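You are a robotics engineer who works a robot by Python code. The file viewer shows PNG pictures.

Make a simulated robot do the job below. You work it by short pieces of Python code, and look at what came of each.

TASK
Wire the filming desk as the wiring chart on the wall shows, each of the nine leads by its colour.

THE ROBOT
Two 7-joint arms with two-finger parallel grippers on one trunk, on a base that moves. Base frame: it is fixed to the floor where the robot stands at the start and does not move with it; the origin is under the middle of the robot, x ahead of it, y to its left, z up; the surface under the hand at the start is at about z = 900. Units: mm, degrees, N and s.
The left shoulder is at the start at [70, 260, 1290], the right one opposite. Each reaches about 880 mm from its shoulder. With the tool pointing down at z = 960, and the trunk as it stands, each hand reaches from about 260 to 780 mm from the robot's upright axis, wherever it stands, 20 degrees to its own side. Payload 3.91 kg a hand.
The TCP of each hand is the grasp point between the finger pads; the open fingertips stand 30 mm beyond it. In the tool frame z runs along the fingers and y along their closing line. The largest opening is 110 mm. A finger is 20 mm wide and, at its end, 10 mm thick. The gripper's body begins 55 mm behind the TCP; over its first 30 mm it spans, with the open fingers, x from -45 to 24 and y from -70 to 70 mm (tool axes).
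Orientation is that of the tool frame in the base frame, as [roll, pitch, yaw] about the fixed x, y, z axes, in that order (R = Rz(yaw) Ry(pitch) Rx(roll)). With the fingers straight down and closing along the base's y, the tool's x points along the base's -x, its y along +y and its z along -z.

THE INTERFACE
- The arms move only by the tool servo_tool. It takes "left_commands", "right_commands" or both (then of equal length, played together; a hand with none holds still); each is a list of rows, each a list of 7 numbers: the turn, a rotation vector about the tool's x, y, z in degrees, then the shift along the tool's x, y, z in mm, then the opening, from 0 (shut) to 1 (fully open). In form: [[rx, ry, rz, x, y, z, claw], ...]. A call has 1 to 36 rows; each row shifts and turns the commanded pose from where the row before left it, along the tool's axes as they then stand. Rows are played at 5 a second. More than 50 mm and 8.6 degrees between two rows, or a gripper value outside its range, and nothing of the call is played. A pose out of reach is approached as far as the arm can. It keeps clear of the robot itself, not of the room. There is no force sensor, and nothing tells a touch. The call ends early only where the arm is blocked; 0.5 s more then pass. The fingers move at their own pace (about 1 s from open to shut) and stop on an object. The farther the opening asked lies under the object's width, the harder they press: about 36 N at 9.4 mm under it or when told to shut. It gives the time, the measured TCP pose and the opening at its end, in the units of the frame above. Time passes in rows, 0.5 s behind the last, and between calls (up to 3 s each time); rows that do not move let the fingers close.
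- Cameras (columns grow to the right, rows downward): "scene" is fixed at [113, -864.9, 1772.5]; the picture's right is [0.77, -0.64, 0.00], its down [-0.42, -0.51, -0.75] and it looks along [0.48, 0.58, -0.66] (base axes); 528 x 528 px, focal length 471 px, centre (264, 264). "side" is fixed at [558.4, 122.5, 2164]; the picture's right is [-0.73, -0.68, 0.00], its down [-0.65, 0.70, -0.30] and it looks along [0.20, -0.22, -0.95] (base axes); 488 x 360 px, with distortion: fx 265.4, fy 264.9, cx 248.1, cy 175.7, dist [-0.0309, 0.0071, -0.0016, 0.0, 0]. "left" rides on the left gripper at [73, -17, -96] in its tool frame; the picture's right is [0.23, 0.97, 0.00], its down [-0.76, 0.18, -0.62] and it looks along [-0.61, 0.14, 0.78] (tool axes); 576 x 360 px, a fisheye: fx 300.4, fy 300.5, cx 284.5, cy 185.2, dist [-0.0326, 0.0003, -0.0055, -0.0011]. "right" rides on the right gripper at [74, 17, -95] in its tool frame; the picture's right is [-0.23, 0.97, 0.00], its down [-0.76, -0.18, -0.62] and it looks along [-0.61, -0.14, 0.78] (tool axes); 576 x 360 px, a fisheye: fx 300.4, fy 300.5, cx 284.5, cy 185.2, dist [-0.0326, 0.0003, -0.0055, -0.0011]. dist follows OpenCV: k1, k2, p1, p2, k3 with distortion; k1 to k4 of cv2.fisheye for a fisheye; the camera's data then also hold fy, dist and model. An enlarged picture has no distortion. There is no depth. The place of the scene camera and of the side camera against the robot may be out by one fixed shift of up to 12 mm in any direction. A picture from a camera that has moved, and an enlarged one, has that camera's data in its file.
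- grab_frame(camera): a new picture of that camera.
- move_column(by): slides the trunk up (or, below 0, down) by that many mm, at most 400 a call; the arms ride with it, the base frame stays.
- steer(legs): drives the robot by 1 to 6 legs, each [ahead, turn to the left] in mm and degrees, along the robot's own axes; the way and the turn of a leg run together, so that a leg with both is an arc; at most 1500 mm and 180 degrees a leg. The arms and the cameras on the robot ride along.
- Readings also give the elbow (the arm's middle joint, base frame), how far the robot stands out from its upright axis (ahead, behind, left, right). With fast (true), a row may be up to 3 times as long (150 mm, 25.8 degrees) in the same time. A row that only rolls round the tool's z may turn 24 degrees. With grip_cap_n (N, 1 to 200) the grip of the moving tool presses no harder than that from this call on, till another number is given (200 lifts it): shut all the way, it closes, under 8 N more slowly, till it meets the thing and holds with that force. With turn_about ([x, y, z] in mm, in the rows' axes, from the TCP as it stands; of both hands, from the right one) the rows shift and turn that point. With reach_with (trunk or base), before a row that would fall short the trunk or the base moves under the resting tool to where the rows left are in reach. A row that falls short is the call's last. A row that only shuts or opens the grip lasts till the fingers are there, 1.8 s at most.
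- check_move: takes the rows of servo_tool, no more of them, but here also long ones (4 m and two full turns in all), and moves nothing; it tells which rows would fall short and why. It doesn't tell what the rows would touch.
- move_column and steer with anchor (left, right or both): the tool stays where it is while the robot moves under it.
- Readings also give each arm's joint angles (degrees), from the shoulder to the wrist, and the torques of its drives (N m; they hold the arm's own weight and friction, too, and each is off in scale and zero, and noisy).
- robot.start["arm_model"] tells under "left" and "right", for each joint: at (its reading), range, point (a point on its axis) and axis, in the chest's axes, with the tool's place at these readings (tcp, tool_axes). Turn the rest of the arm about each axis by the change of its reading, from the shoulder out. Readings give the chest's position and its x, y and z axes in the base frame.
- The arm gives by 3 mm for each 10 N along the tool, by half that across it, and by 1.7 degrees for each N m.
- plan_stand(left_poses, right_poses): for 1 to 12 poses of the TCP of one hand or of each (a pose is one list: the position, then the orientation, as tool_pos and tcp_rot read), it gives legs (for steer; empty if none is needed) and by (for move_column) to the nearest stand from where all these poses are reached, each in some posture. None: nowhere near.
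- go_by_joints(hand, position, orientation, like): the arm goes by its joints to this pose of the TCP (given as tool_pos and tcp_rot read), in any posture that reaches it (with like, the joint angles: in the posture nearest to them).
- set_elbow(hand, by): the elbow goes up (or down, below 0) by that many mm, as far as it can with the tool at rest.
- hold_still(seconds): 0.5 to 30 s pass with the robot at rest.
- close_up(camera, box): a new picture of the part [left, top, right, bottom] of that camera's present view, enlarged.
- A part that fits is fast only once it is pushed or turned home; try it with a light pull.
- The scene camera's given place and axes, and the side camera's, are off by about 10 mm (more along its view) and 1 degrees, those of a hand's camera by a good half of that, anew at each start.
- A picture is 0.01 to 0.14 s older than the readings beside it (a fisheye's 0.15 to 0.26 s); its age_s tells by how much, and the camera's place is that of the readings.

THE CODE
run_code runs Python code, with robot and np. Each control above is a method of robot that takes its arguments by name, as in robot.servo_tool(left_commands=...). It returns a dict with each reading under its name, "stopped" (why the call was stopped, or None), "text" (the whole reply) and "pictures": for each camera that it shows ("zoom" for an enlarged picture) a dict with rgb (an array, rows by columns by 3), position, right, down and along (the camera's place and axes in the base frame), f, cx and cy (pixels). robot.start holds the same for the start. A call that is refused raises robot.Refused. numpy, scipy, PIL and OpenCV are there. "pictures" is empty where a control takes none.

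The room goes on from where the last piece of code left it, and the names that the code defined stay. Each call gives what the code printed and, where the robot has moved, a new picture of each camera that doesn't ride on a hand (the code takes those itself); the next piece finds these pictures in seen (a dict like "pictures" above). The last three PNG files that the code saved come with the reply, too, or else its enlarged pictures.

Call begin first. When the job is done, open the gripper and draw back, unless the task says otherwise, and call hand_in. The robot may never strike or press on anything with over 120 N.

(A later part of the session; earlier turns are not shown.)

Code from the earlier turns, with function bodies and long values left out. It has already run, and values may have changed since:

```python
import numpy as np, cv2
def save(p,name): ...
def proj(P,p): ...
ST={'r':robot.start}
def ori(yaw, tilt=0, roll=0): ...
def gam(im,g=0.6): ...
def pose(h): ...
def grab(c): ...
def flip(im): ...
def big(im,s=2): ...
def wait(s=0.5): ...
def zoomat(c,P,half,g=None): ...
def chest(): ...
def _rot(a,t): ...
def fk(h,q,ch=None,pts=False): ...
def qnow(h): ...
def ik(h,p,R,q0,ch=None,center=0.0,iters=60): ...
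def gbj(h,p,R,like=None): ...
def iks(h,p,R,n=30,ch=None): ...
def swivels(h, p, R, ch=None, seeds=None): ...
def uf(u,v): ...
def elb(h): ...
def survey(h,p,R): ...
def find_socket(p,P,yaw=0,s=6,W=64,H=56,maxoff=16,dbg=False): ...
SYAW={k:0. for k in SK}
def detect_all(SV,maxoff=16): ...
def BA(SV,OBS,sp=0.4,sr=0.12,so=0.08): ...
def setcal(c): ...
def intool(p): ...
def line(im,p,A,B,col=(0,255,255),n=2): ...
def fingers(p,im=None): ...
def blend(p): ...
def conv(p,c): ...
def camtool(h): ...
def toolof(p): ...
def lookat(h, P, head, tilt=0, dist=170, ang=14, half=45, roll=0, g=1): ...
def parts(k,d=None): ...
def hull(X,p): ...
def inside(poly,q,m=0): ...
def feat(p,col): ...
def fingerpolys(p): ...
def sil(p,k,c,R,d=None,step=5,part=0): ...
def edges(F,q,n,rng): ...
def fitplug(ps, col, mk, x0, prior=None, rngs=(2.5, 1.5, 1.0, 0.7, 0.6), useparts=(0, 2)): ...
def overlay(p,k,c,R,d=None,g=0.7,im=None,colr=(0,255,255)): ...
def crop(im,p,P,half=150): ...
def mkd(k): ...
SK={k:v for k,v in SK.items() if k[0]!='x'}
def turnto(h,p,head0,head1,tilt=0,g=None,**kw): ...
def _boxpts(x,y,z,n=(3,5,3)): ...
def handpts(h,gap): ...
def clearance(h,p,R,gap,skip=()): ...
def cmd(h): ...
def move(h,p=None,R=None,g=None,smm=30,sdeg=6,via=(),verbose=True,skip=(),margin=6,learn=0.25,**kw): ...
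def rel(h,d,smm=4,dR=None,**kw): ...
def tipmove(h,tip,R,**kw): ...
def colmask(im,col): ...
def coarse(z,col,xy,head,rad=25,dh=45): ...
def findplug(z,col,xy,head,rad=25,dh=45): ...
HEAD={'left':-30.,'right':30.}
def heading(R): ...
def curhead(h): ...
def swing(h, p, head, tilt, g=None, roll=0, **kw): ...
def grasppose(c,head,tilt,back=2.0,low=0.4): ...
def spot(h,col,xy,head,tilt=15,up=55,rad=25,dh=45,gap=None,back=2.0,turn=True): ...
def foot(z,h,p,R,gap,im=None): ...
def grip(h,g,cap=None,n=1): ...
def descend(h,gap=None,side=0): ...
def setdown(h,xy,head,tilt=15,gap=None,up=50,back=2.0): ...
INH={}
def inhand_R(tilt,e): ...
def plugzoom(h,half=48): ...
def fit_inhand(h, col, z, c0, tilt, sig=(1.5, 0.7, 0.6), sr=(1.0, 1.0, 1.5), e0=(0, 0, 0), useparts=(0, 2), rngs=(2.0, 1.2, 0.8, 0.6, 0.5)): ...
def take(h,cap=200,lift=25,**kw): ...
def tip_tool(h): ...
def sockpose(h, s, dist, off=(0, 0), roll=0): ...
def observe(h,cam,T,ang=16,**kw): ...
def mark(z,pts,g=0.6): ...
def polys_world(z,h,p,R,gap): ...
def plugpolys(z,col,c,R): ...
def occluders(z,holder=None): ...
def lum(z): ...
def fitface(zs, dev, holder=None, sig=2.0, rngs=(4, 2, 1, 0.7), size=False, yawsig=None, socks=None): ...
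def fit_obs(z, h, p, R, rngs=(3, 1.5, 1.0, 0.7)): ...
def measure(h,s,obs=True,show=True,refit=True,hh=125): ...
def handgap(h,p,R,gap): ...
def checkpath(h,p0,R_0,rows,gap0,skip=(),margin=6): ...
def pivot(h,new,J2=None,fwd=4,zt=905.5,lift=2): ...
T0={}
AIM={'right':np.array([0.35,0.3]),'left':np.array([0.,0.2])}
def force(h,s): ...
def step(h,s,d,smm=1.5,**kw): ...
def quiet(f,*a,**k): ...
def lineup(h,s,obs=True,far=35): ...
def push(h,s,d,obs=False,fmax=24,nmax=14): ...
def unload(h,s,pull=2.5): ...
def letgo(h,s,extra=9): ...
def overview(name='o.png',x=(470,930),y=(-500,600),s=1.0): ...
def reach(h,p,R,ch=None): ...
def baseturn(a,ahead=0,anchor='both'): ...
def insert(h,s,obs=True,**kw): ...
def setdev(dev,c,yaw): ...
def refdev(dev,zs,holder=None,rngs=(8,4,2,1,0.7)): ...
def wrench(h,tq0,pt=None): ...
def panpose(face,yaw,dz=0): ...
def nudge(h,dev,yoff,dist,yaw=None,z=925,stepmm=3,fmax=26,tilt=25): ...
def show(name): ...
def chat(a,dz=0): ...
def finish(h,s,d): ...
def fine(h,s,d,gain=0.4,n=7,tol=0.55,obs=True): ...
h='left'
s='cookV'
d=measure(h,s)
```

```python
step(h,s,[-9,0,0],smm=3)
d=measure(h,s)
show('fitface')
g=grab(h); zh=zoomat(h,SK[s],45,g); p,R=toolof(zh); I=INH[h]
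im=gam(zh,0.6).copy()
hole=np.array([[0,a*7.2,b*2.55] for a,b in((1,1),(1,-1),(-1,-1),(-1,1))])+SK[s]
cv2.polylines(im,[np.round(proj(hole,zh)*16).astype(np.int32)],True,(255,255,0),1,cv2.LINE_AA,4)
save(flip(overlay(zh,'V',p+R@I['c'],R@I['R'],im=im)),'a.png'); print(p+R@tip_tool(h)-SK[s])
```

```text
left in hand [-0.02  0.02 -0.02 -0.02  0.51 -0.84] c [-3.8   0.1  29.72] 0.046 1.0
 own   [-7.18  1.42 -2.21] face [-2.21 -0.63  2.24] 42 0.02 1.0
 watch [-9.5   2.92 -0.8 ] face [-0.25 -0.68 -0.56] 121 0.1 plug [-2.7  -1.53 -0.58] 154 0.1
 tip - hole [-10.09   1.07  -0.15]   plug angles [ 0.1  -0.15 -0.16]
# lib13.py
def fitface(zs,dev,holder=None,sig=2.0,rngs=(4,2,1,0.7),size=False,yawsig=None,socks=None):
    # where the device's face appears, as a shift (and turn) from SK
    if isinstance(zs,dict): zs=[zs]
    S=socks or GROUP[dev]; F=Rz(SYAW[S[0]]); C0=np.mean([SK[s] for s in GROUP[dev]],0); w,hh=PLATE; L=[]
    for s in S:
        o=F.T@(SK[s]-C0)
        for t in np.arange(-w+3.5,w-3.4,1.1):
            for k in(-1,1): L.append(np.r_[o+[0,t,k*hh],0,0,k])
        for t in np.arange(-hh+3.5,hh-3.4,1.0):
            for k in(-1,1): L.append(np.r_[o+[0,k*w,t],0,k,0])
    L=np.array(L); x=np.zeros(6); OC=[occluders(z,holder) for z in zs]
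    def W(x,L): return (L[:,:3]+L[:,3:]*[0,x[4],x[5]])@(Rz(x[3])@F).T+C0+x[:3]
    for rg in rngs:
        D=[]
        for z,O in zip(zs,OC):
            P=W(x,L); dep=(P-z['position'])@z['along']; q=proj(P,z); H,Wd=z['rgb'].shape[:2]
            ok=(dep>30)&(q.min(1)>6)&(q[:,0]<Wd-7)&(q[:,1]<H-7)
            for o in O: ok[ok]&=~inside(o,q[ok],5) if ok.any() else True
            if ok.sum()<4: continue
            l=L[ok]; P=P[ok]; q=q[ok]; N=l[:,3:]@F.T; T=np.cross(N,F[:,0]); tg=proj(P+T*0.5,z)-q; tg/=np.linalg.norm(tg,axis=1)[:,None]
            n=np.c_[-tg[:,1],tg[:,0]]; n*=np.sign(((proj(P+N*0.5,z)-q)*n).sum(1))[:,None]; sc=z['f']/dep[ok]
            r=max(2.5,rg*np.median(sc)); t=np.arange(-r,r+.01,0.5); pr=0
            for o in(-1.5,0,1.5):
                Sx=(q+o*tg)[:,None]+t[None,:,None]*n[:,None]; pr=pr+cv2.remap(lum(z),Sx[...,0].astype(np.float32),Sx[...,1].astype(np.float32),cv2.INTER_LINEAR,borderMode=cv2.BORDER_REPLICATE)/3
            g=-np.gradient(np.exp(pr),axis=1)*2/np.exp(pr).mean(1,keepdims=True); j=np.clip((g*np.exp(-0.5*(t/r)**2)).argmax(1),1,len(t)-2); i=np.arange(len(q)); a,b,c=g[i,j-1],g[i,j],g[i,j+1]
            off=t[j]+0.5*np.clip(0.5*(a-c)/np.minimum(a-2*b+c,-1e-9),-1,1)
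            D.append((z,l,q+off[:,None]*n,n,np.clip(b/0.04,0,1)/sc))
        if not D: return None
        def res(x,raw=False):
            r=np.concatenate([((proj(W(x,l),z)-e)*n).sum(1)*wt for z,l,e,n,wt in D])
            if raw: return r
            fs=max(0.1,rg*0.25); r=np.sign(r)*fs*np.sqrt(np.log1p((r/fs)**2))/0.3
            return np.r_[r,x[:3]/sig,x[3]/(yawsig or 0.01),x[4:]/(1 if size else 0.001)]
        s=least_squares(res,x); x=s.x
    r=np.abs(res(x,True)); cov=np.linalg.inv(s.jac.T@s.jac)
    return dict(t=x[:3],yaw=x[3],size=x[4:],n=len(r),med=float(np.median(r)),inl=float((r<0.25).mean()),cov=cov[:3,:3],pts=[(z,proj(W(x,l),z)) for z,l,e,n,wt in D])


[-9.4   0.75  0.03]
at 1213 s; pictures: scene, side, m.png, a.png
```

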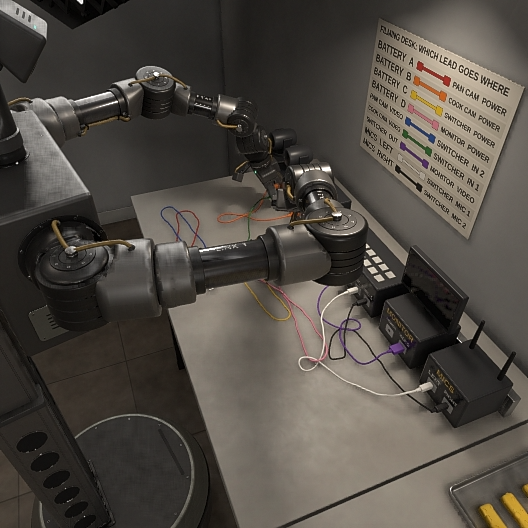

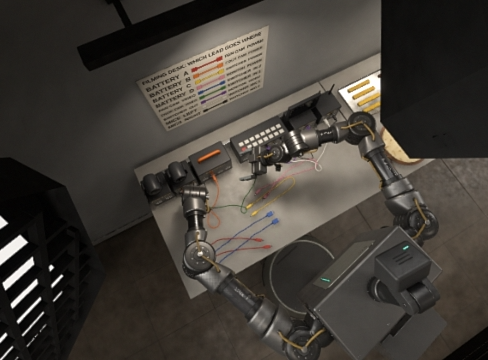

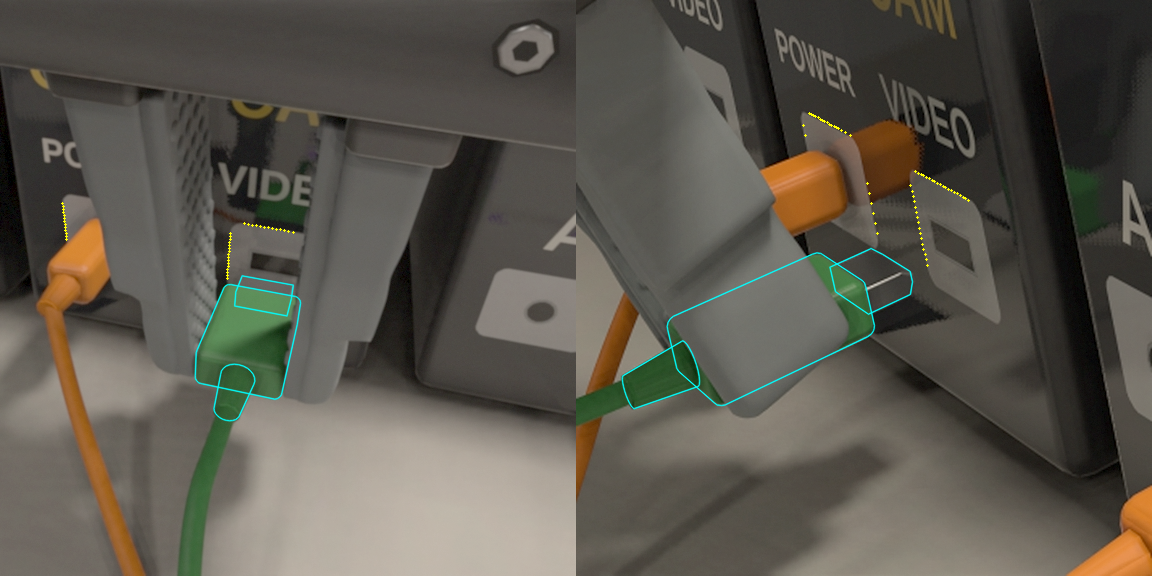

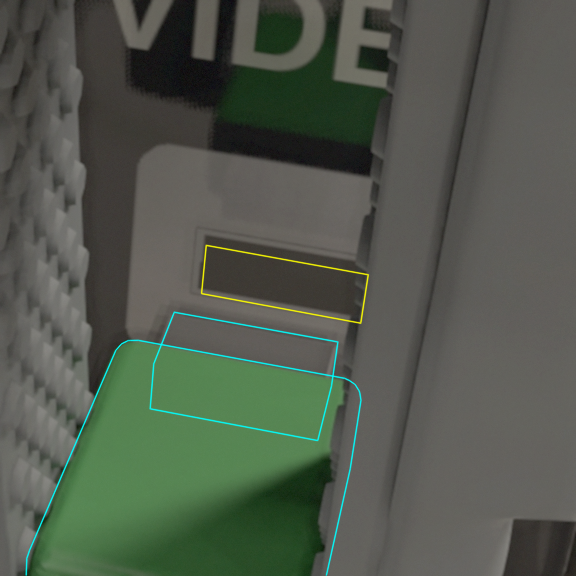

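```python
def creep(h,s,d,obs=True,aim=None,gain=0.55,stop=-1.6):
    aim=AIM[h] if aim is None else np.asarray(aim,float)
    for i in range(12):
        e=aim-d[1:]
        if d[0]>stop-0.6: break
        dx=min(2.0,max(0.8,stop-d[0]))
        step(h,s,[dx,*np.clip(gain*e,-0.9,0.9)]); d=quiet(measure,h,s,obs=obs,refit=False); print('  creep',d)
    T0[h]=np.array(ST['r'][h+'_joint torques']); return d
d=creep(h,s,d,aim=(-0.2,0.2)); d=measure(h,s)
```

```text
creep [-8.83  0.76 -0.43]
  creep [-7.51  0.58  0.21]
  creep [-5.61 -1.26  0.59]
  creep [-3.47 -0.45  0.91]
  creep [-1.39  1.38  0.22]
left in hand [-0.04  0.02 -0.03 -0.04  0.41 -0.84] c [-3.78  0.1  29.73] 0.043 1.0
 own   [ 1.61  2.21 -1.72] face [-1.37 -0.01  1.27] 35 0.03 0.91
 watch [-0.67  3.66 -0.5 ] face [ 0.01 -0.27 -0.75] 82 0.04 plug [-2.66 -1.32 -0.51] 147 0.09
 tip - hole [-1.28  1.78  0.25]   plug angles [ 0.09 -0.06 -0.16]
at 1219 s; pictures: scene, side, m.png
```

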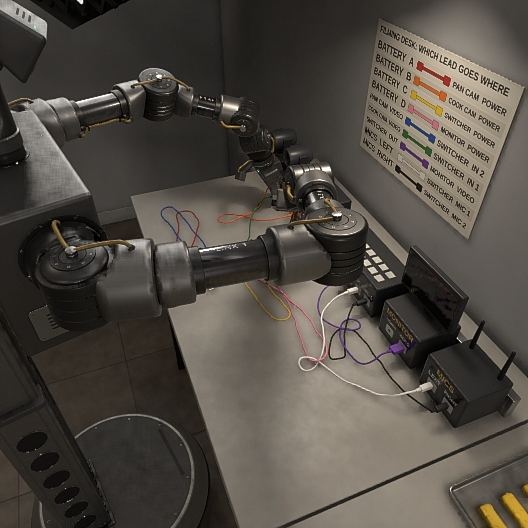

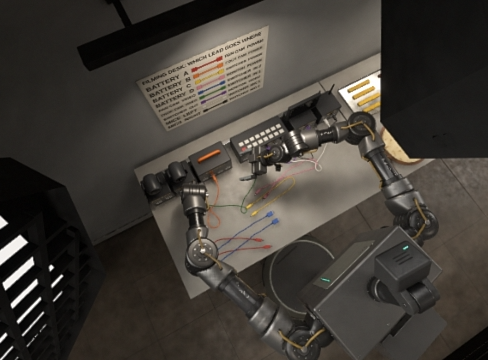

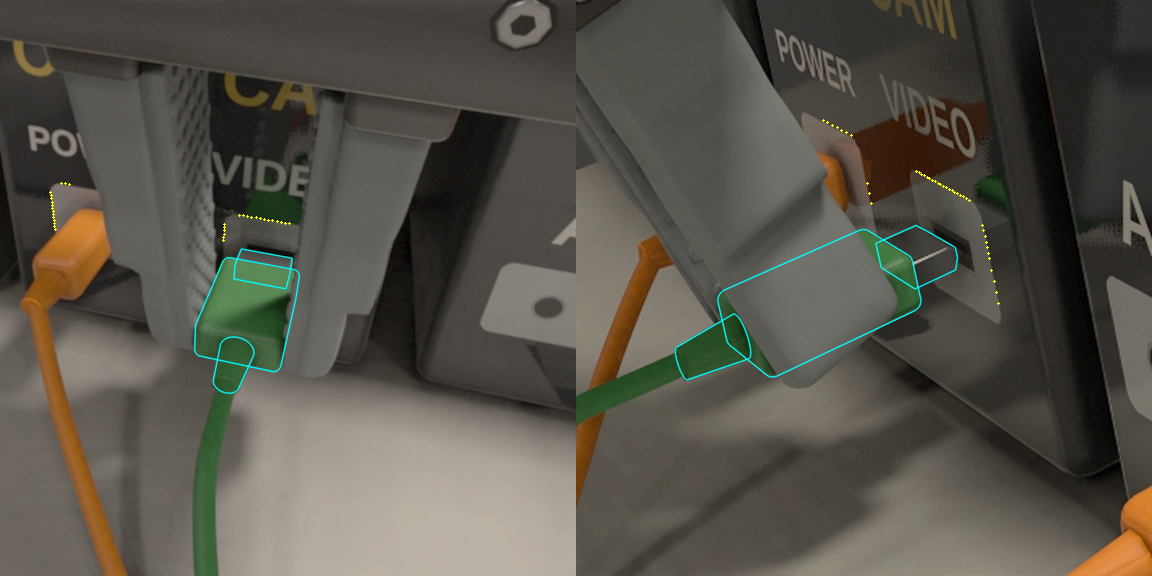

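```python
def seek(h,s,d,aim=None,n=8,obs=True):
    aim=AIM[h] if aim is None else np.asarray(aim,float); F=np.zeros(3)
    for i in range(n):
        e=aim-d[1:]
        dx=np.clip((3.0-F[0])*0.6,-2,2.0) if d[0]>-0.8 else min(2.5,-d[0]+1.0)
        F=step(h,s,[dx,*np.clip(0.7*e,-1.3,1.3)]); d=quiet(measure,h,s,obs=obs,refit=False); print('  seek',d,'F',F.round(1))
        if d[0]>1.4: return d,True
    return d,False
d,ok=seek(h,s,d,aim=(-0.2,0.2)); print(ok); d=measure(h,s)
```

```text
seek [ 0.59 -1.02  0.44] F [ 1.4 -0.8 -1.1]
  seek [ 0.76 -1.32  0.53] F [ 2.  -0.7 -0.8]
  seek [ 1.26 -1.31  0.55] F [ 3.1  0.5 -0.5]
  seek [ 1.63 -1.14  0.46] F [ 4.3  0.5 -2.4]
True
left in hand [-0.05  0.01 -0.04 -0.06  0.34 -0.8 ] c [-3.77  0.1  29.74] 0.058 1.0
 own   [ 3.85 -0.22 -1.04] face [-0.37  0.62 -0.03] 34 0.04 1.0
 watch [ 2.41  0.74 -0.21] face [-0.34  0.08  0.26] 51 0.03 plug [-1.7  -0.9  -0.49] 143 0.09
 tip - hole [ 1.66 -1.1   0.48]   plug angles [-0.04 -0.03 -0.16]
at 1224 s; pictures: scene, side, m.png
```

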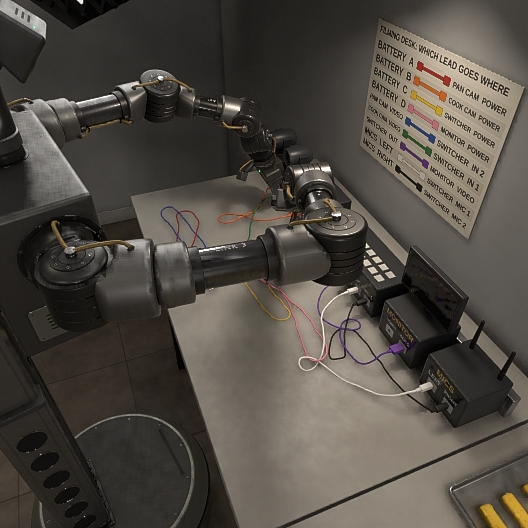

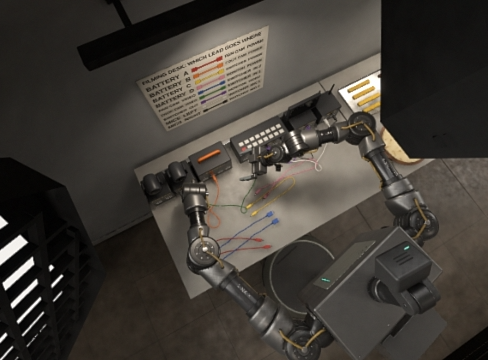

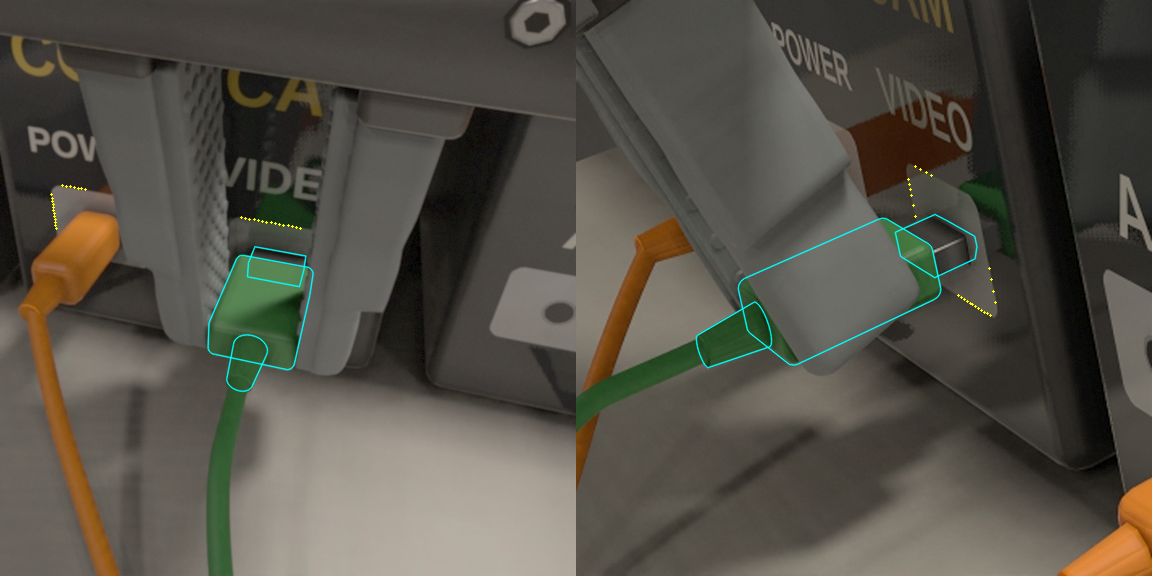

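```python
step(h,s,[0,-1,0])
if finish('left','cookV',d):
    swing('right',[740,-250,1110],100,15)
    swing('left',[770,330,1100],-60,15)
    z=overview()
```

```text
push [ 2.84 -1.52  0.9 ] F [ 7.5  0.5 -2.6]
  push [ 3.92 -1.23  0.58] F [ 9.4  0.4 -2.6]
  push [ 8.66 -0.78  0.32] F [ 6.1 -0.2  0.8]
  push [ 8.78 -0.72  0.23] F [12.7 -0.2 -1.4]
  push [ 8.85 -0.69  0.13] F [17.1  0.3 -1.8]
seated
  pulled [ 8.86 -0.63  0.19] F [-2.6 -0.8 -1.8]
right at [ 740.4 -250.6 1111.2] err [ 0.4 -0.6  1.2] [-0.   0.1 -0.2] gap 109.6 q [116, 57, -113, 108, -73, 22, 55]
left at [ 769.5  328.8 1100.5] err [-0.5 -1.2  0.5] [ 0.1 -0.2  0.1] gap 28.7 q [109, 25, -114, 78, -62, 25, 75]
at 1241 s; pictures: scene, side, b.png, o.png
```

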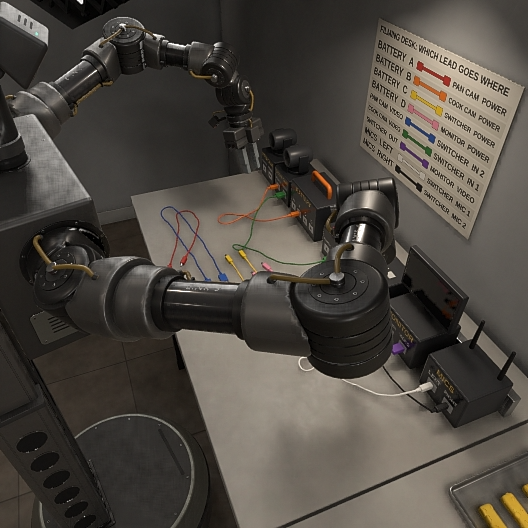

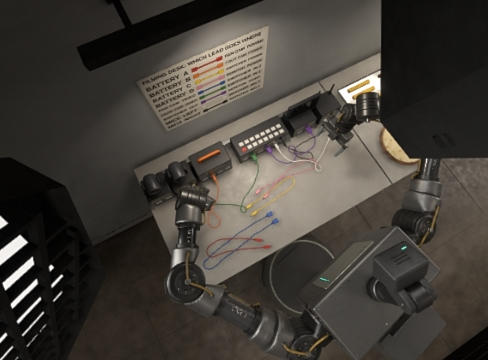

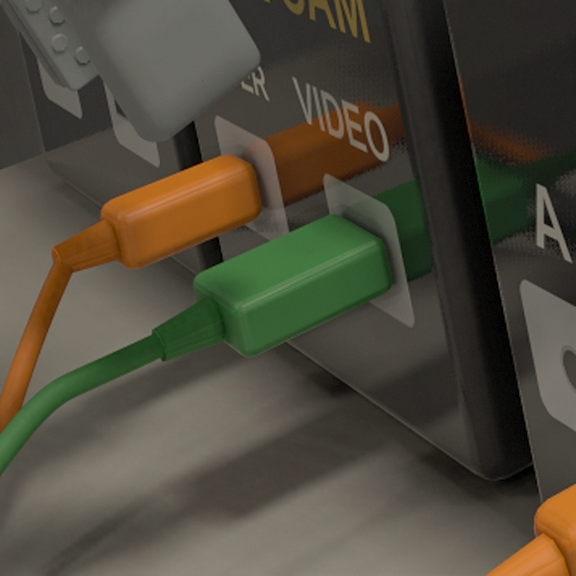

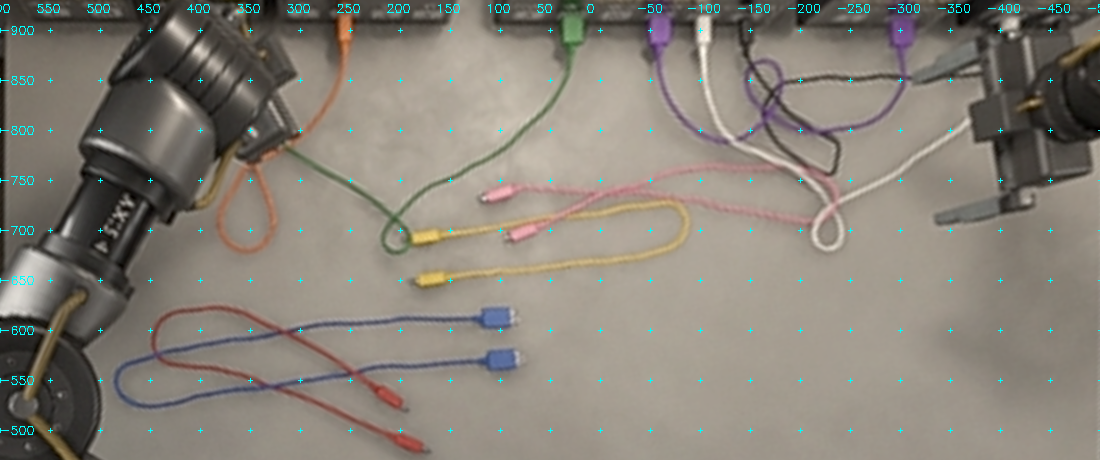

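```python
h='right'
swing(h,[735,-215,1040],70,5,g=0.8); wait()
zA=zoomat(h,[725,-215,910],100); save(flip(gam(zA,0.7)),'a.png')
zz=zoomat('scene',[725,-215,905],25); save(gam(zz,0.8),'b.png')
c,C=chest()
p,R=grasppose([692,80,905],110,15); print(reach('right',p,R))
p,R=grasppose([732,105,905],110,15); print(reach('right',p,R))
```

```text
right at [ 734.8 -217.7 1038.5] err [-0.2 -2.7 -1.5] [ 0.3 -0.  -0.2] gap 87.4 q [108, 49, -114, 114, -71, 6, 96]
[(-140, 7, 86), (-125, 22, 78), (-110, 28, 71), (-95, 15, 66), (-80, 3, 61)]
[(-140, 7, 83), (-125, 22, 73), (-110, 27, 65), (-95, 15, 57), (-80, 4, 51)]
at 1243 s; pictures: scene, side, a.png, b.png
```

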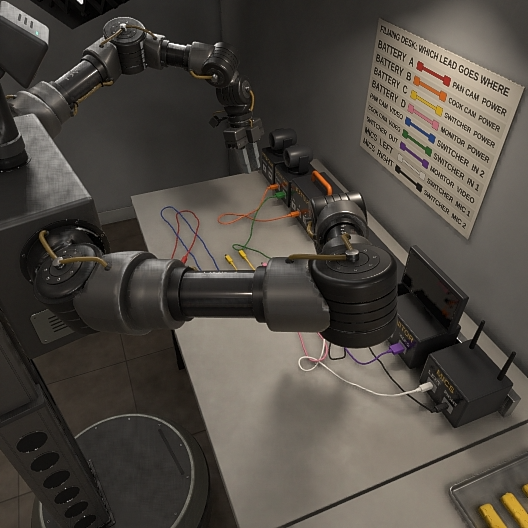

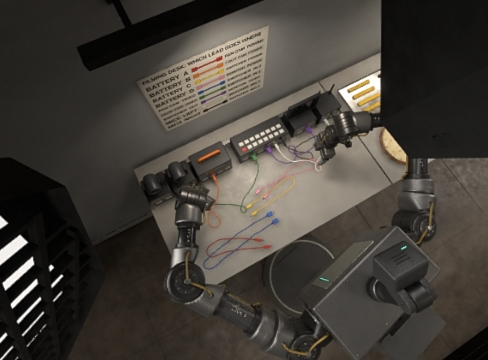

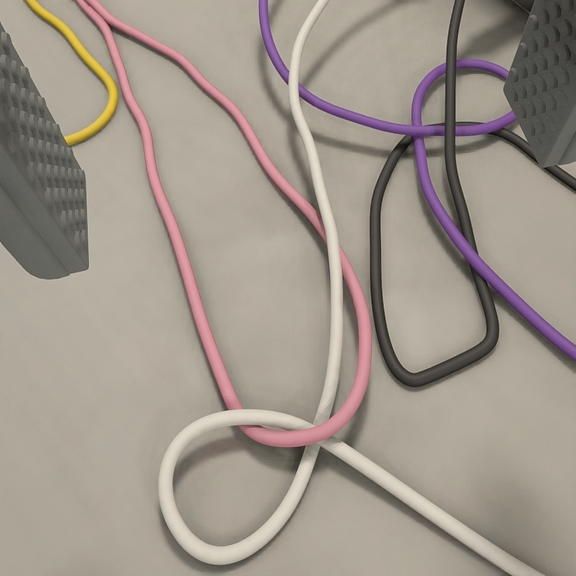

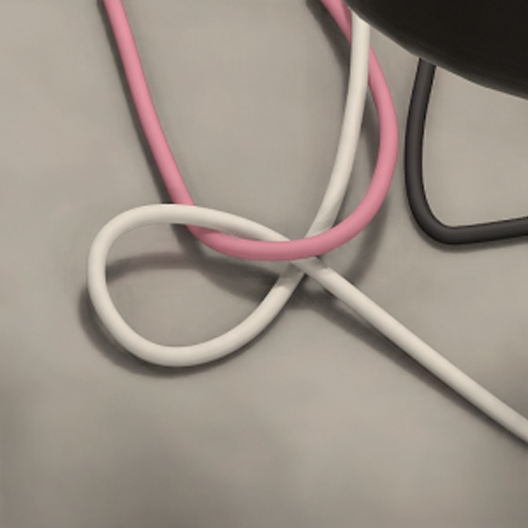

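```python
swing('left',[740,380,1100],-60,15)
im=spot('right','pink',(692,80),110); save(im,'a.png')
```

```text
left at [ 740.1  379.6 1098.2] err [ 0.1 -0.4 -1.8] [ 0.1 -0.3  0.2] gap 28.7 q [110, 33, -115, 84, -63, 23, 72]
right at [690.3  89.2 988.6] err [0.  4.3 1.6] [ 0.1 -0.2  0. ] gap 49.5 q [96, 10, -109, 94, -57, 8, 77]
pink coarse [  1.19 691.5   76.5  109.  ] fit [691.93  75.21 110.99] 0.093 0.98
at 1247 s; pictures: scene, side, a.png
```

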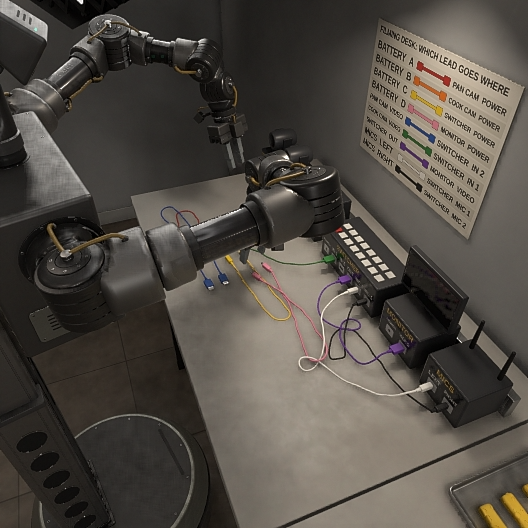

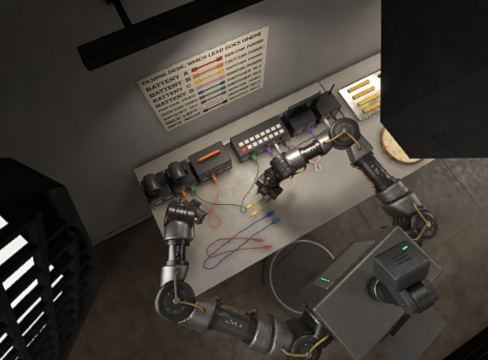

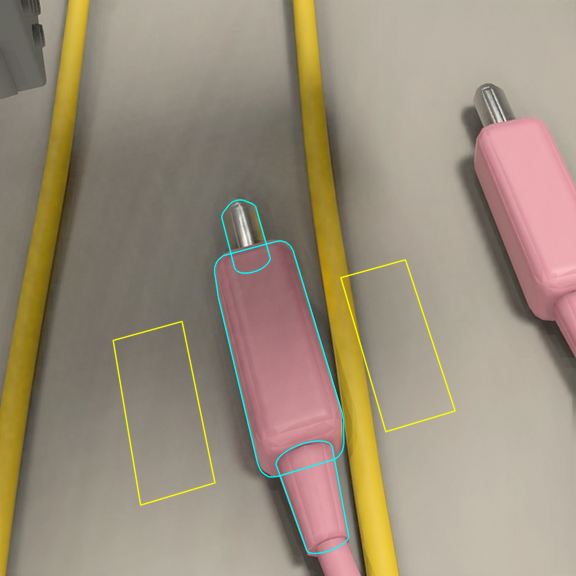

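```python
h='right'
xy=pivot(h,125,J2=(605,-10),lift=15); print(xy)
im=spot(h,'pink',xy,125); save(im,'a.png')
```

```text
right gap 20.7 [690.16  88.57 988.5 ]
right at [689.4  79.  934.7] err [-1.1  0.1 -0.8] [-0.2 -0.2 -0.2] gap 20.7 q [94, 0, -116, 87, -64, 5, 78]
right gap 11.2 [689.16  78.95 934.3 ]
right at [588.2  13.2 938.4] err [-1.   0.7  2.6] [ 0.4  0.  -0.1] gap 11.5 q [94, 6, -116, 117, -64, -8, 85]
right gap 20.5 [588.3   12.62 936.  ]
[591.52   9.25]
right at [588.3  12.1 984.7] err [-0.3 -1.5 -2.3] [-0.   0.2  0.4] gap 49.7 q [95, 19, -110, 121, -58, -1, 76]
pink coarse [  1.2  588.02  13.75 144.  ] fit [588.67  12.68 145.77] 0.041 1.0
at 1260 s; pictures: scene, side, a.png
```

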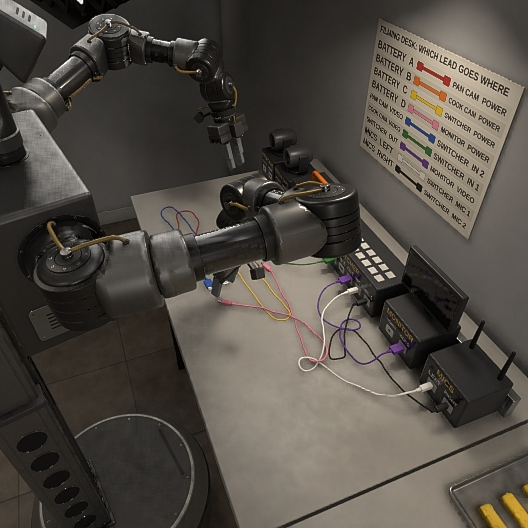

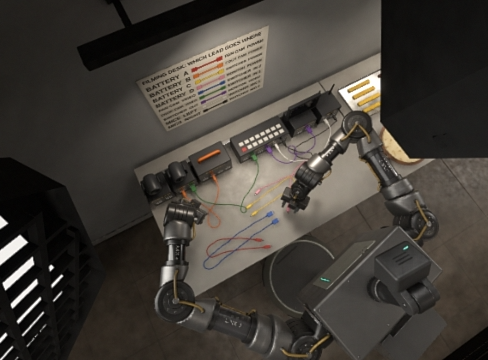

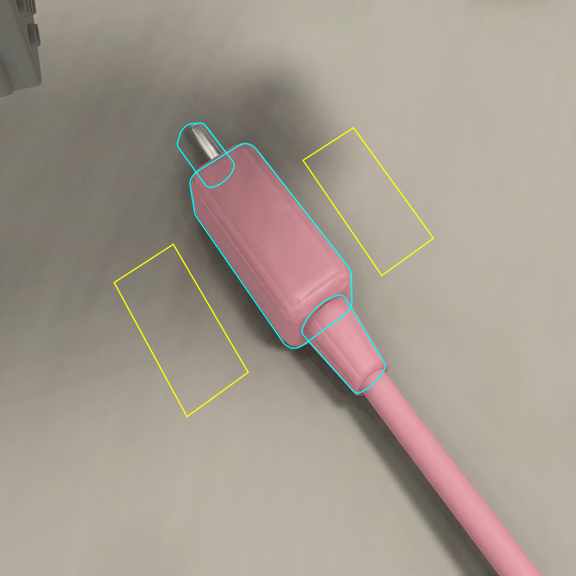

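```python
h='right'
im=take(h); save(im,'a.png')
swing(h,[660,-60,1080],120,15,smm=20)
swing(h,[740,-170,1110],40,15,smm=20)
baseturn(-14,anchor='right')
swing(h,[800,-230,1020],0,15,smm=15)
observe('left',np.array([760,100,1090.]),SK['monP'])
p,R=sockpose(h,'monP',0); print(clearance(h,p+[10,0,0],R,11)[:4])
def lineup2(h,s,far=35,obs=True):
    T0.pop(h,None)
    p,R=sockpose(h,s,far); move(h,p,R,smm=15,verbose=False); HEAD[h]=SYAW[s]
    p,R=sockpose(h,s,10); move(h,p,R,smm=6,verbose=False)
    d=measure(h,s,obs=obs); return creep(h,s,d,obs=obs)
d=lineup2(h,'monP'); d=measure(h,'monP')
```

```text
right gap 23.5 [588.45  12.15 984.5 ]
right at [597.9   6.  932.1] err [ 1.1 -1.2  0.1] [ 0.  -0.3 -0. ] gap 23.7 q [90, 17, -114, 112, -56, 1, 49]
right gap 11.2 [597.82   5.9  932.1 ]
right gap 11.0 [597.95   5.83 932.1 ]
right in hand [ 0.34  0.17  0.16 -0.11 -0.28 -0.06] c [-4.34  0.17 27.99] 0.086 1.0
right in hand [ 0.02  0.06  0.05 -0.02 -0.48 -0.15] c [-4.37  0.23 27.94] 0.067 1.0
right at [ 661.4  -60.7 1079.3] err [ 1.4 -0.7 -0.7] [0.  0.1 0.4] gap 11.0 q [106, 34, -105, 119, -64, 14, 69]
right at [ 738.6 -169.8 1109.3] err [-1.4  0.2 -0.7] [-0.  -0.1 -0.1] gap 11.0 q [114, 47, -108, 121, -70, 3, 136]
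base None [ 192.   -0. 1287.] heading -1.9 [array([  75., -143.,    0.]), array([-0., -1.,  1.])] [ 594.  429. 1386.] [ 579. -422. 1397.] []
right at [ 800.3 -229.7 1020.1] err [0.3 0.3 0.1] [-0.1 -0.   0.2] gap 11.0 q [100, 26, -110, 90, -67, -4, 153]
left gap 110.1 [ 816.26  236.74 1098.  ]
left at [ 825.2    6.6 1071.2] err [-0.8 -3.2 -3.8] [-0.  -0.1 -0.2] gap 110.1 q [91, 25, -98, 93, -38, -6, 97]
  elbow [ 634.  381. 1290.] head -61 tilt 45
[(np.float64(6.969824899599402), 'finger', 'mon'), (np.float64(28.426320862909243), 'body', 'sw'), (np.float64(31.833214605317494), 'finger', 'desk'), (np.float64(33.559581214858696), 'body', 'mon')]
right in hand [ 0.01 -0.04  0.02  0.05 -0.57 -0.15] c [-4.38  0.19 27.93] 0.06 1.0
 own   [-8.67  0.2   0.16] face [-0.35 -0.23 -0.54] 16 0.02 1.0
 watch [-8.79  0.13  0.23] face [ 0.01 -0.78  1.28] 114 0.08 plug [ 0.14 -0.08  0.  ] 134 0.12
 tip - hole [-8.84  0.28  0.29]   plug angles [-0.04  0.06 -0.03]
  creep [-7.89  1.47  0.03]
  creep [-5.64  0.81  0.32]
  creep [-3.89  0.83  0.3 ]
  creep [-2.15  0.16  0.72]
right in hand [ 0.01 -0.02  0.01  0.05 -0.56 -0.15] c [-4.38  0.21 27.93] 0.065 1.0
 own   [-2.06  0.16  0.82] face [ 0.12 -0.14  0.27] 20 0.03 1.0
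 watch [-2.13  0.17  0.72] face [-0.18 -0.46  1.49] 85 0.06 plug [0.06 0.1  0.06] 130 0.1
 tip - hole [-2.13  0.24  0.8 ]   plug angles [-0.   0.1  0. ]
at 1289 s; pictures: scene, side, a.png, m.png
```

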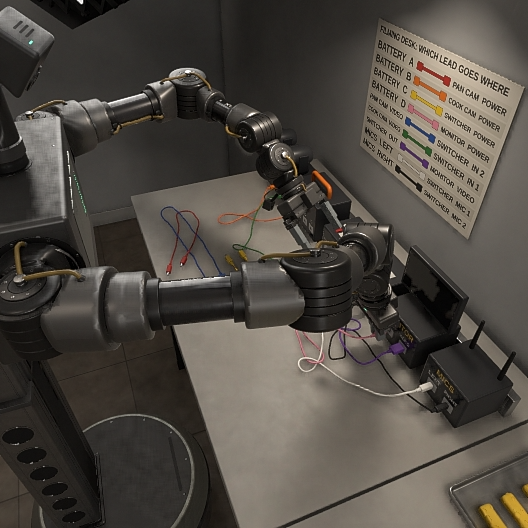

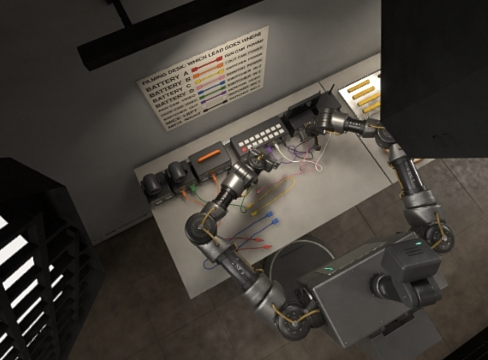

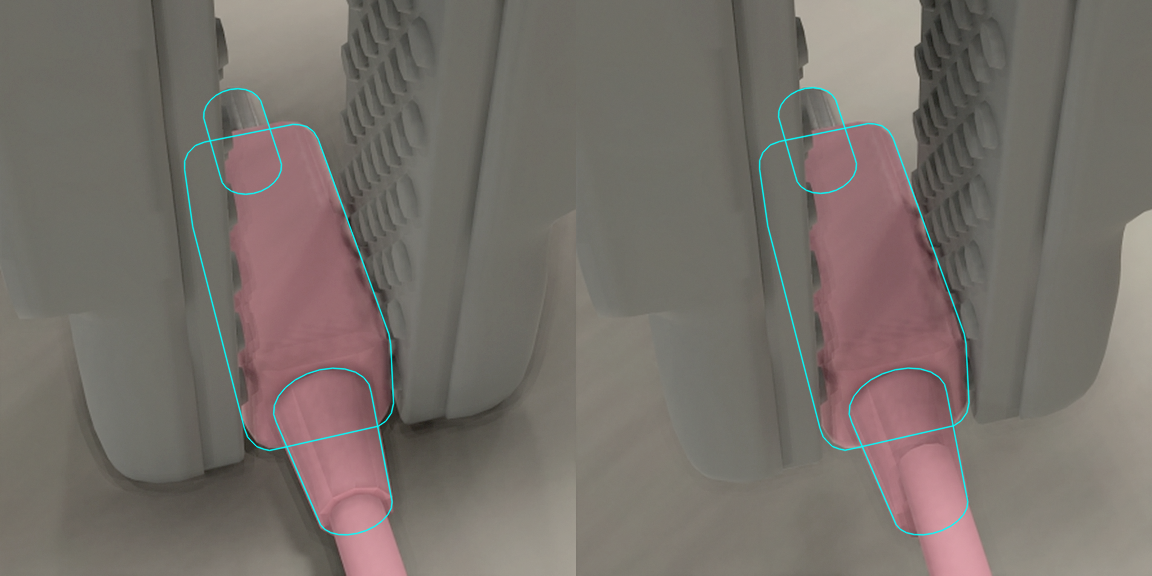

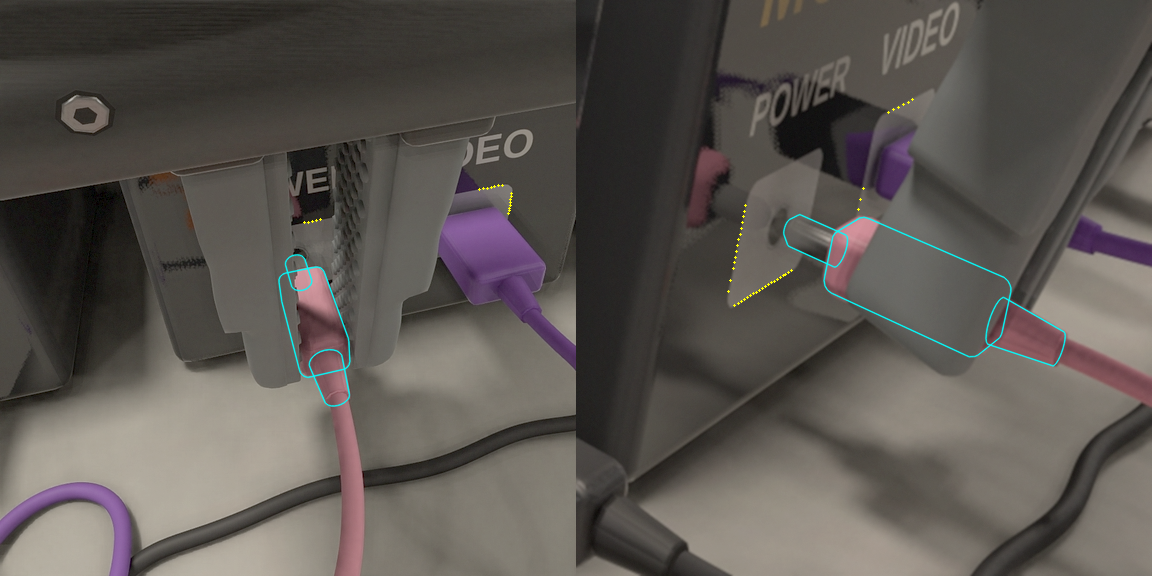

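```python
d,ok=seek(h,'monP',d); print(ok)
if ok and finish(h,'monP',d):
    swing('right',[720,-380,1110],100,15)
    swing('left',[770,330,1100],-60,15)
    z=overview()
    zz=zoomat('side',[760,-150,905],26); save(gam(zz,0.8),'c.png')
```

```text
seek [ 0.75 -0.37 -0.07] F [ 1.9  0.5 -1.1]
  seek [ 0.87 -0.24  0.03] F [0.7 1.3 2. ]
  seek [ 1.35 -0.02  0.22] F [3.3 1.4 1. ]
  seek [1.56 0.27 0.35] F [3.9 3.  0.4]
True
  push [2.92 0.15 0.25] F [6.3 2.  2.7]
  push [4.64 0.12 0.07] F [9.2 1.8 2.4]
  push [8.19 0.28 0.28] F [8.3 2.1 2. ]
  push [8.87 0.22 0.22] F [12.5  1.6  0.1]
  push [ 9.09  0.08 -0.05] F [19.   0.9  0. ]
seated
  pulled [8.82 0.28 0.28] F [-4.2  3.3 -0.6]
right at [ 721.3 -380.  1109.3] err [ 1.3  0.  -0.7] [ 0.2 -0.3  0.1] gap 20.6 q [119, 46, -125, 91, -67, 32, 34]
left at [ 768.6  327.5 1099.5] err [-1.4 -2.5 -0.5] [-0.2 -0.  -0. ] gap 110.1 q [110, 49, -110, 95, -69, 16, 80]
at 1310 s; pictures: scene, side, b.png, o.png, c.png
```

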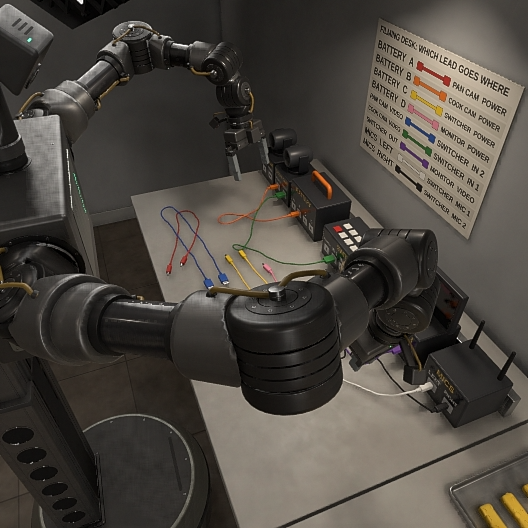

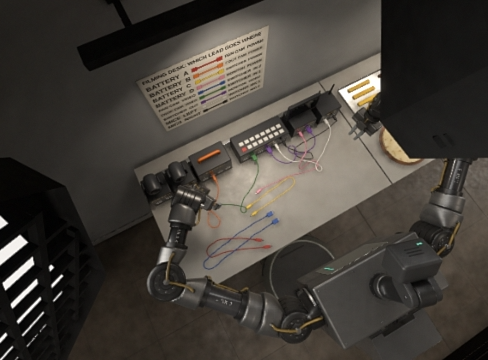

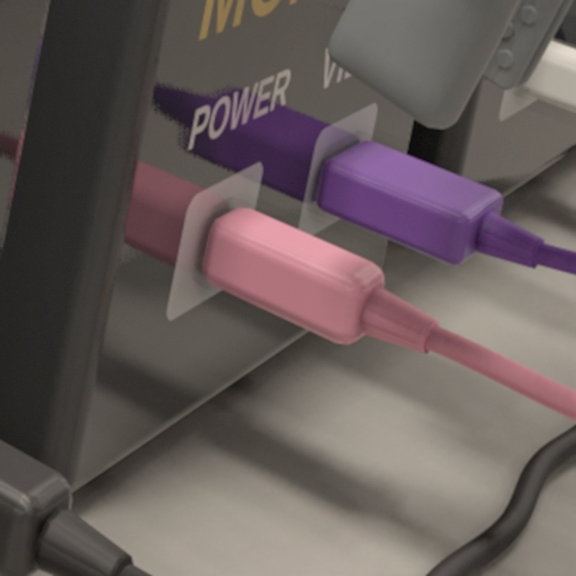

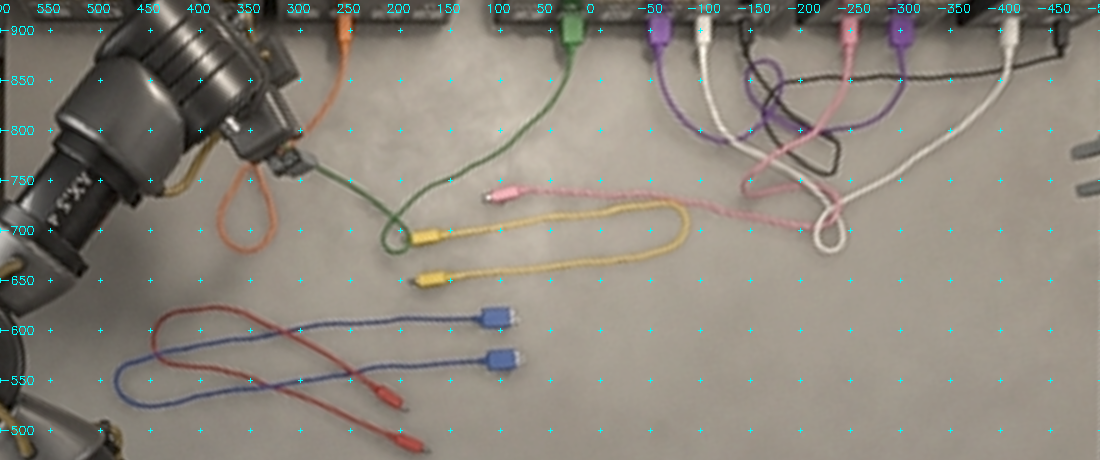

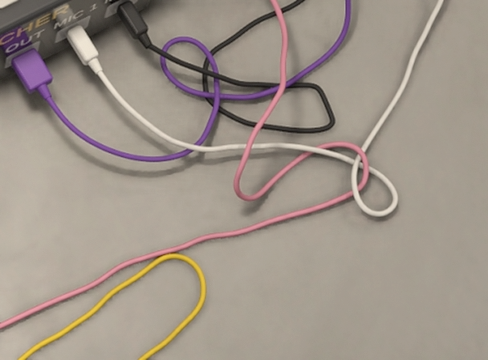

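```python
c,C=chest()
R=ori(0,15)
for s in('swP','D','C'):
    p=SK[s]-30*R[:,2]+[-15,0,0]
    for a in(12,20,25,30): print(s,a,reach('right',p,R,chat(a)))
for xy in((690,175),(650,168)):
    p,R=grasppose([*xy,905],95,15)
    for a in(12,20,25): print(xy,a,reach('right',p,R,chat(a)))
```

```text
swP 12 [(-140, 7, 177), (-125, 16, 165), (-110, 15, 155), (-95, 8, 146), (-80, 4, 139), (-65, 2, 132), (-50, 1, 125), (-35, 2, 118), (-20, 5, 108)]
swP 20 [(-140, 7, 183), (-125, 22, 173), (-110, 14, 165), (-95, 6, 159)]
swP 25 [(-140, 7, 185), (-125, 22, 177), (-110, 14, 170), (-95, 5, 164)]
swP 30 [(-140, 7, 187), (-125, 22, 180), (-110, 13, 174), (-95, 4, 169)]
D 12 []
D 20 [(-140, 7, 177), (-125, 11, 164), (-110, 11, 151), (-95, 9, 141), (-80, 8, 133), (-65, 8, 128), (-50, 9, 122), (-35, 12, 115), (-20, 14, 102)]
D 25 [(-140, 7, 184), (-125, 22, 172), (-110, 13, 163), (-95, 7, 155), (-80, 2, 148), (-65, 0, 142), (-20, 1, 121), (-5, 13, 102)]
D 30 [(-140, 7, 187), (-125, 22, 178), (-110, 13, 170), (-95, 5, 163)]
C 12 []
C 20 [(-35, 8, 98), (-20, 9, 76)]
C 25 [(-140, 7, 178), (-125, 12, 164), (-110, 11, 150), (-95, 7, 138), (-80, 6, 131), (-65, 10, 128), (-50, 11, 123), (-35, 13, 116), (-20, 16, 104)]
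C 30 [(-140, 7, 185), (-125, 21, 174), (-110, 12, 165), (-95, 6, 157), (-80, 2, 150), (-65, 0, 143), (-35, 0, 131), (-20, 2, 123), (-5, 14, 105)]
(690, 175) 12 [(-140, 7, 108), (-125, 17, 98), (-110, 21, 89), (-95, 16, 81), (-80, 5, 74)]
(690, 175) 20 [(-140, 7, 110), (-125, 22, 102), (-110, 29, 95), (-95, 16, 89), (-80, 4, 83)]
(690, 175) 25 [(-140, 7, 111), (-125, 22, 104), (-110, 28, 98), (-95, 16, 93), (-80, 4, 88)]
(650, 168) 12 [(-140, 7, 113), (-125, 17, 104), (-110, 22, 96), (-95, 15, 89), (-80, 2, 83)]
(650, 168) 20 [(-140, 7, 115), (-125, 22, 108), (-110, 28, 102), (-95, 15, 96), (-80, 2, 92)]
(650, 168) 25 [(-140, 7, 116), (-125, 22, 110), (-110, 28, 105), (-95, 14, 101), (-80, 2, 97)]
at 1310 s; pictures: none, as the robot has not moved
```

```python
swing('left',[680,190,1100],-70,15,g=0.45)
swing('right',[680,-380,1110],90,15,g=0.45)
baseturn(24,anchor=None); print(pose('left')[0],pose('right')[0])
im=spot('right','pink',(730,100),100); save(im,'a.png')
```

```text
left at [ 682.   191.2 1098.8] err [ 2.   1.2 -1.2] [ 0.2 -0.2  0.2] gap 49.6 q [110, 41, -105, 120, -66, 9, 103]
right at [ 681.3 -379.8 1108. ] err [ 1.3  0.2 -2. ] [ 0.  -0.2  0. ] gap 49.9 q [120, 54, -121, 104, -68, 25, 49]
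base None [ 193.   -1. 1288.] heading 22.3 [array([-123.,  184.,   -1.]), array([113., 233.,  -1.])] [ 338.  584. 1385.] [ 672. -396. 1397.] []
[ 559.08  375.71 1098.3 ] [ 793.96 -147.28 1106.9 ]
right at [730.1 104.9 985.6] err [ 1.  -0.3 -1.4] [-0.   0.   0.1] gap 49.9 q [98, 22, -113, 99, -54, 4, 89]
pink coarse [  1.19 729.5   97.   103.  ] fit [729.68  95.41 102.32] 0.089 1.0
at 1318 s; pictures: scene, side, a.png
```

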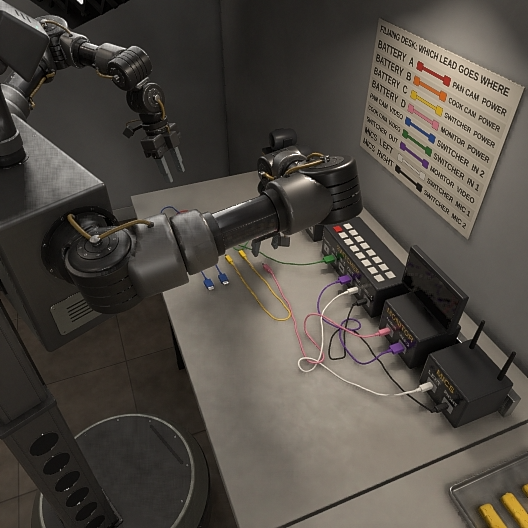

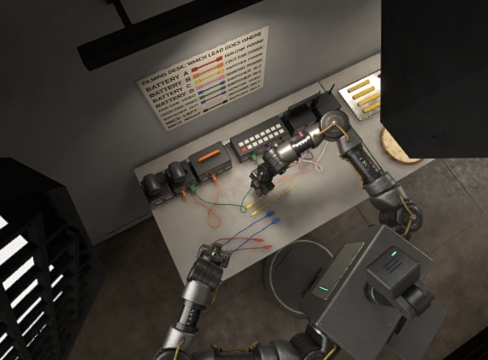

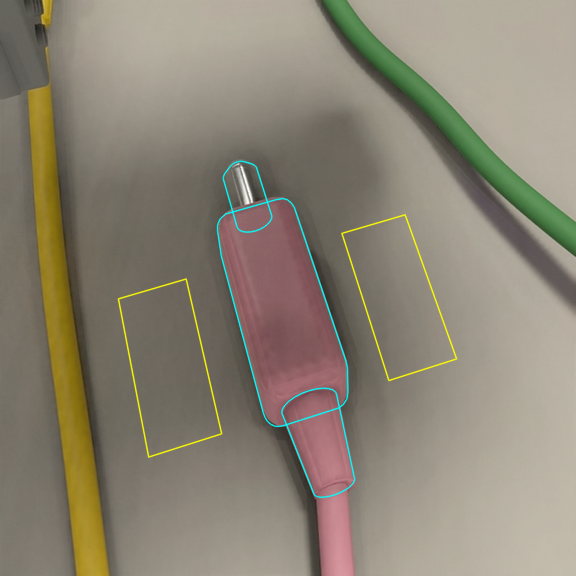

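```python
h='right'
im=take(h); save(im,'a.png')
swing(h,[750,170,1000],90,15,smm=12)
zz=zoomat('scene',[770,-170,905],50); save(gam(zz,0.8),'b.png')
swing(h,[770,225,1000],70,15,smm=10)
zz=zoomat('scene',[770,-170,905],50); save(gam(zz,0.8),'c.png')
```

```text
right gap 23.8 [730.5  103.54 985.3 ]
right at [730.5  86.7 932.5] err [-1.3  0.8  0.5] [ 0.2  0.1 -0.1] gap 23.8 q [93, 23, -116, 97, -50, 1, 83]
right gap 11.2 [731.91  85.77 932.1 ]
right gap 10.9 [731.62  85.99 932.1 ]
right in hand [-0.89  0.25 -0.08  0.11 -0.17 -0.15] c [-1.3   0.25 28.57] 0.1 0.99
right in hand [-0.01  0.05  0.01  0.14 -0.27 -0.25] c [-1.3   0.3  28.56] 0.086 1.0
right at [ 750.2  171.6 1001.2] err [0.2 1.6 1.2] [-0.  -0.1 -0. ] gap 10.9 q [98, 12, -111, 86, -57, 7, 98]
right at [ 769.8  225.5 1000.8] err [-0.2  0.5  0.8] [-0.3 -0.1  0.1] gap 10.9 q [96, 3, -108, 72, -61, 5, 113]
at 1328 s; pictures: scene, side, a.png, b.png, c.png
```

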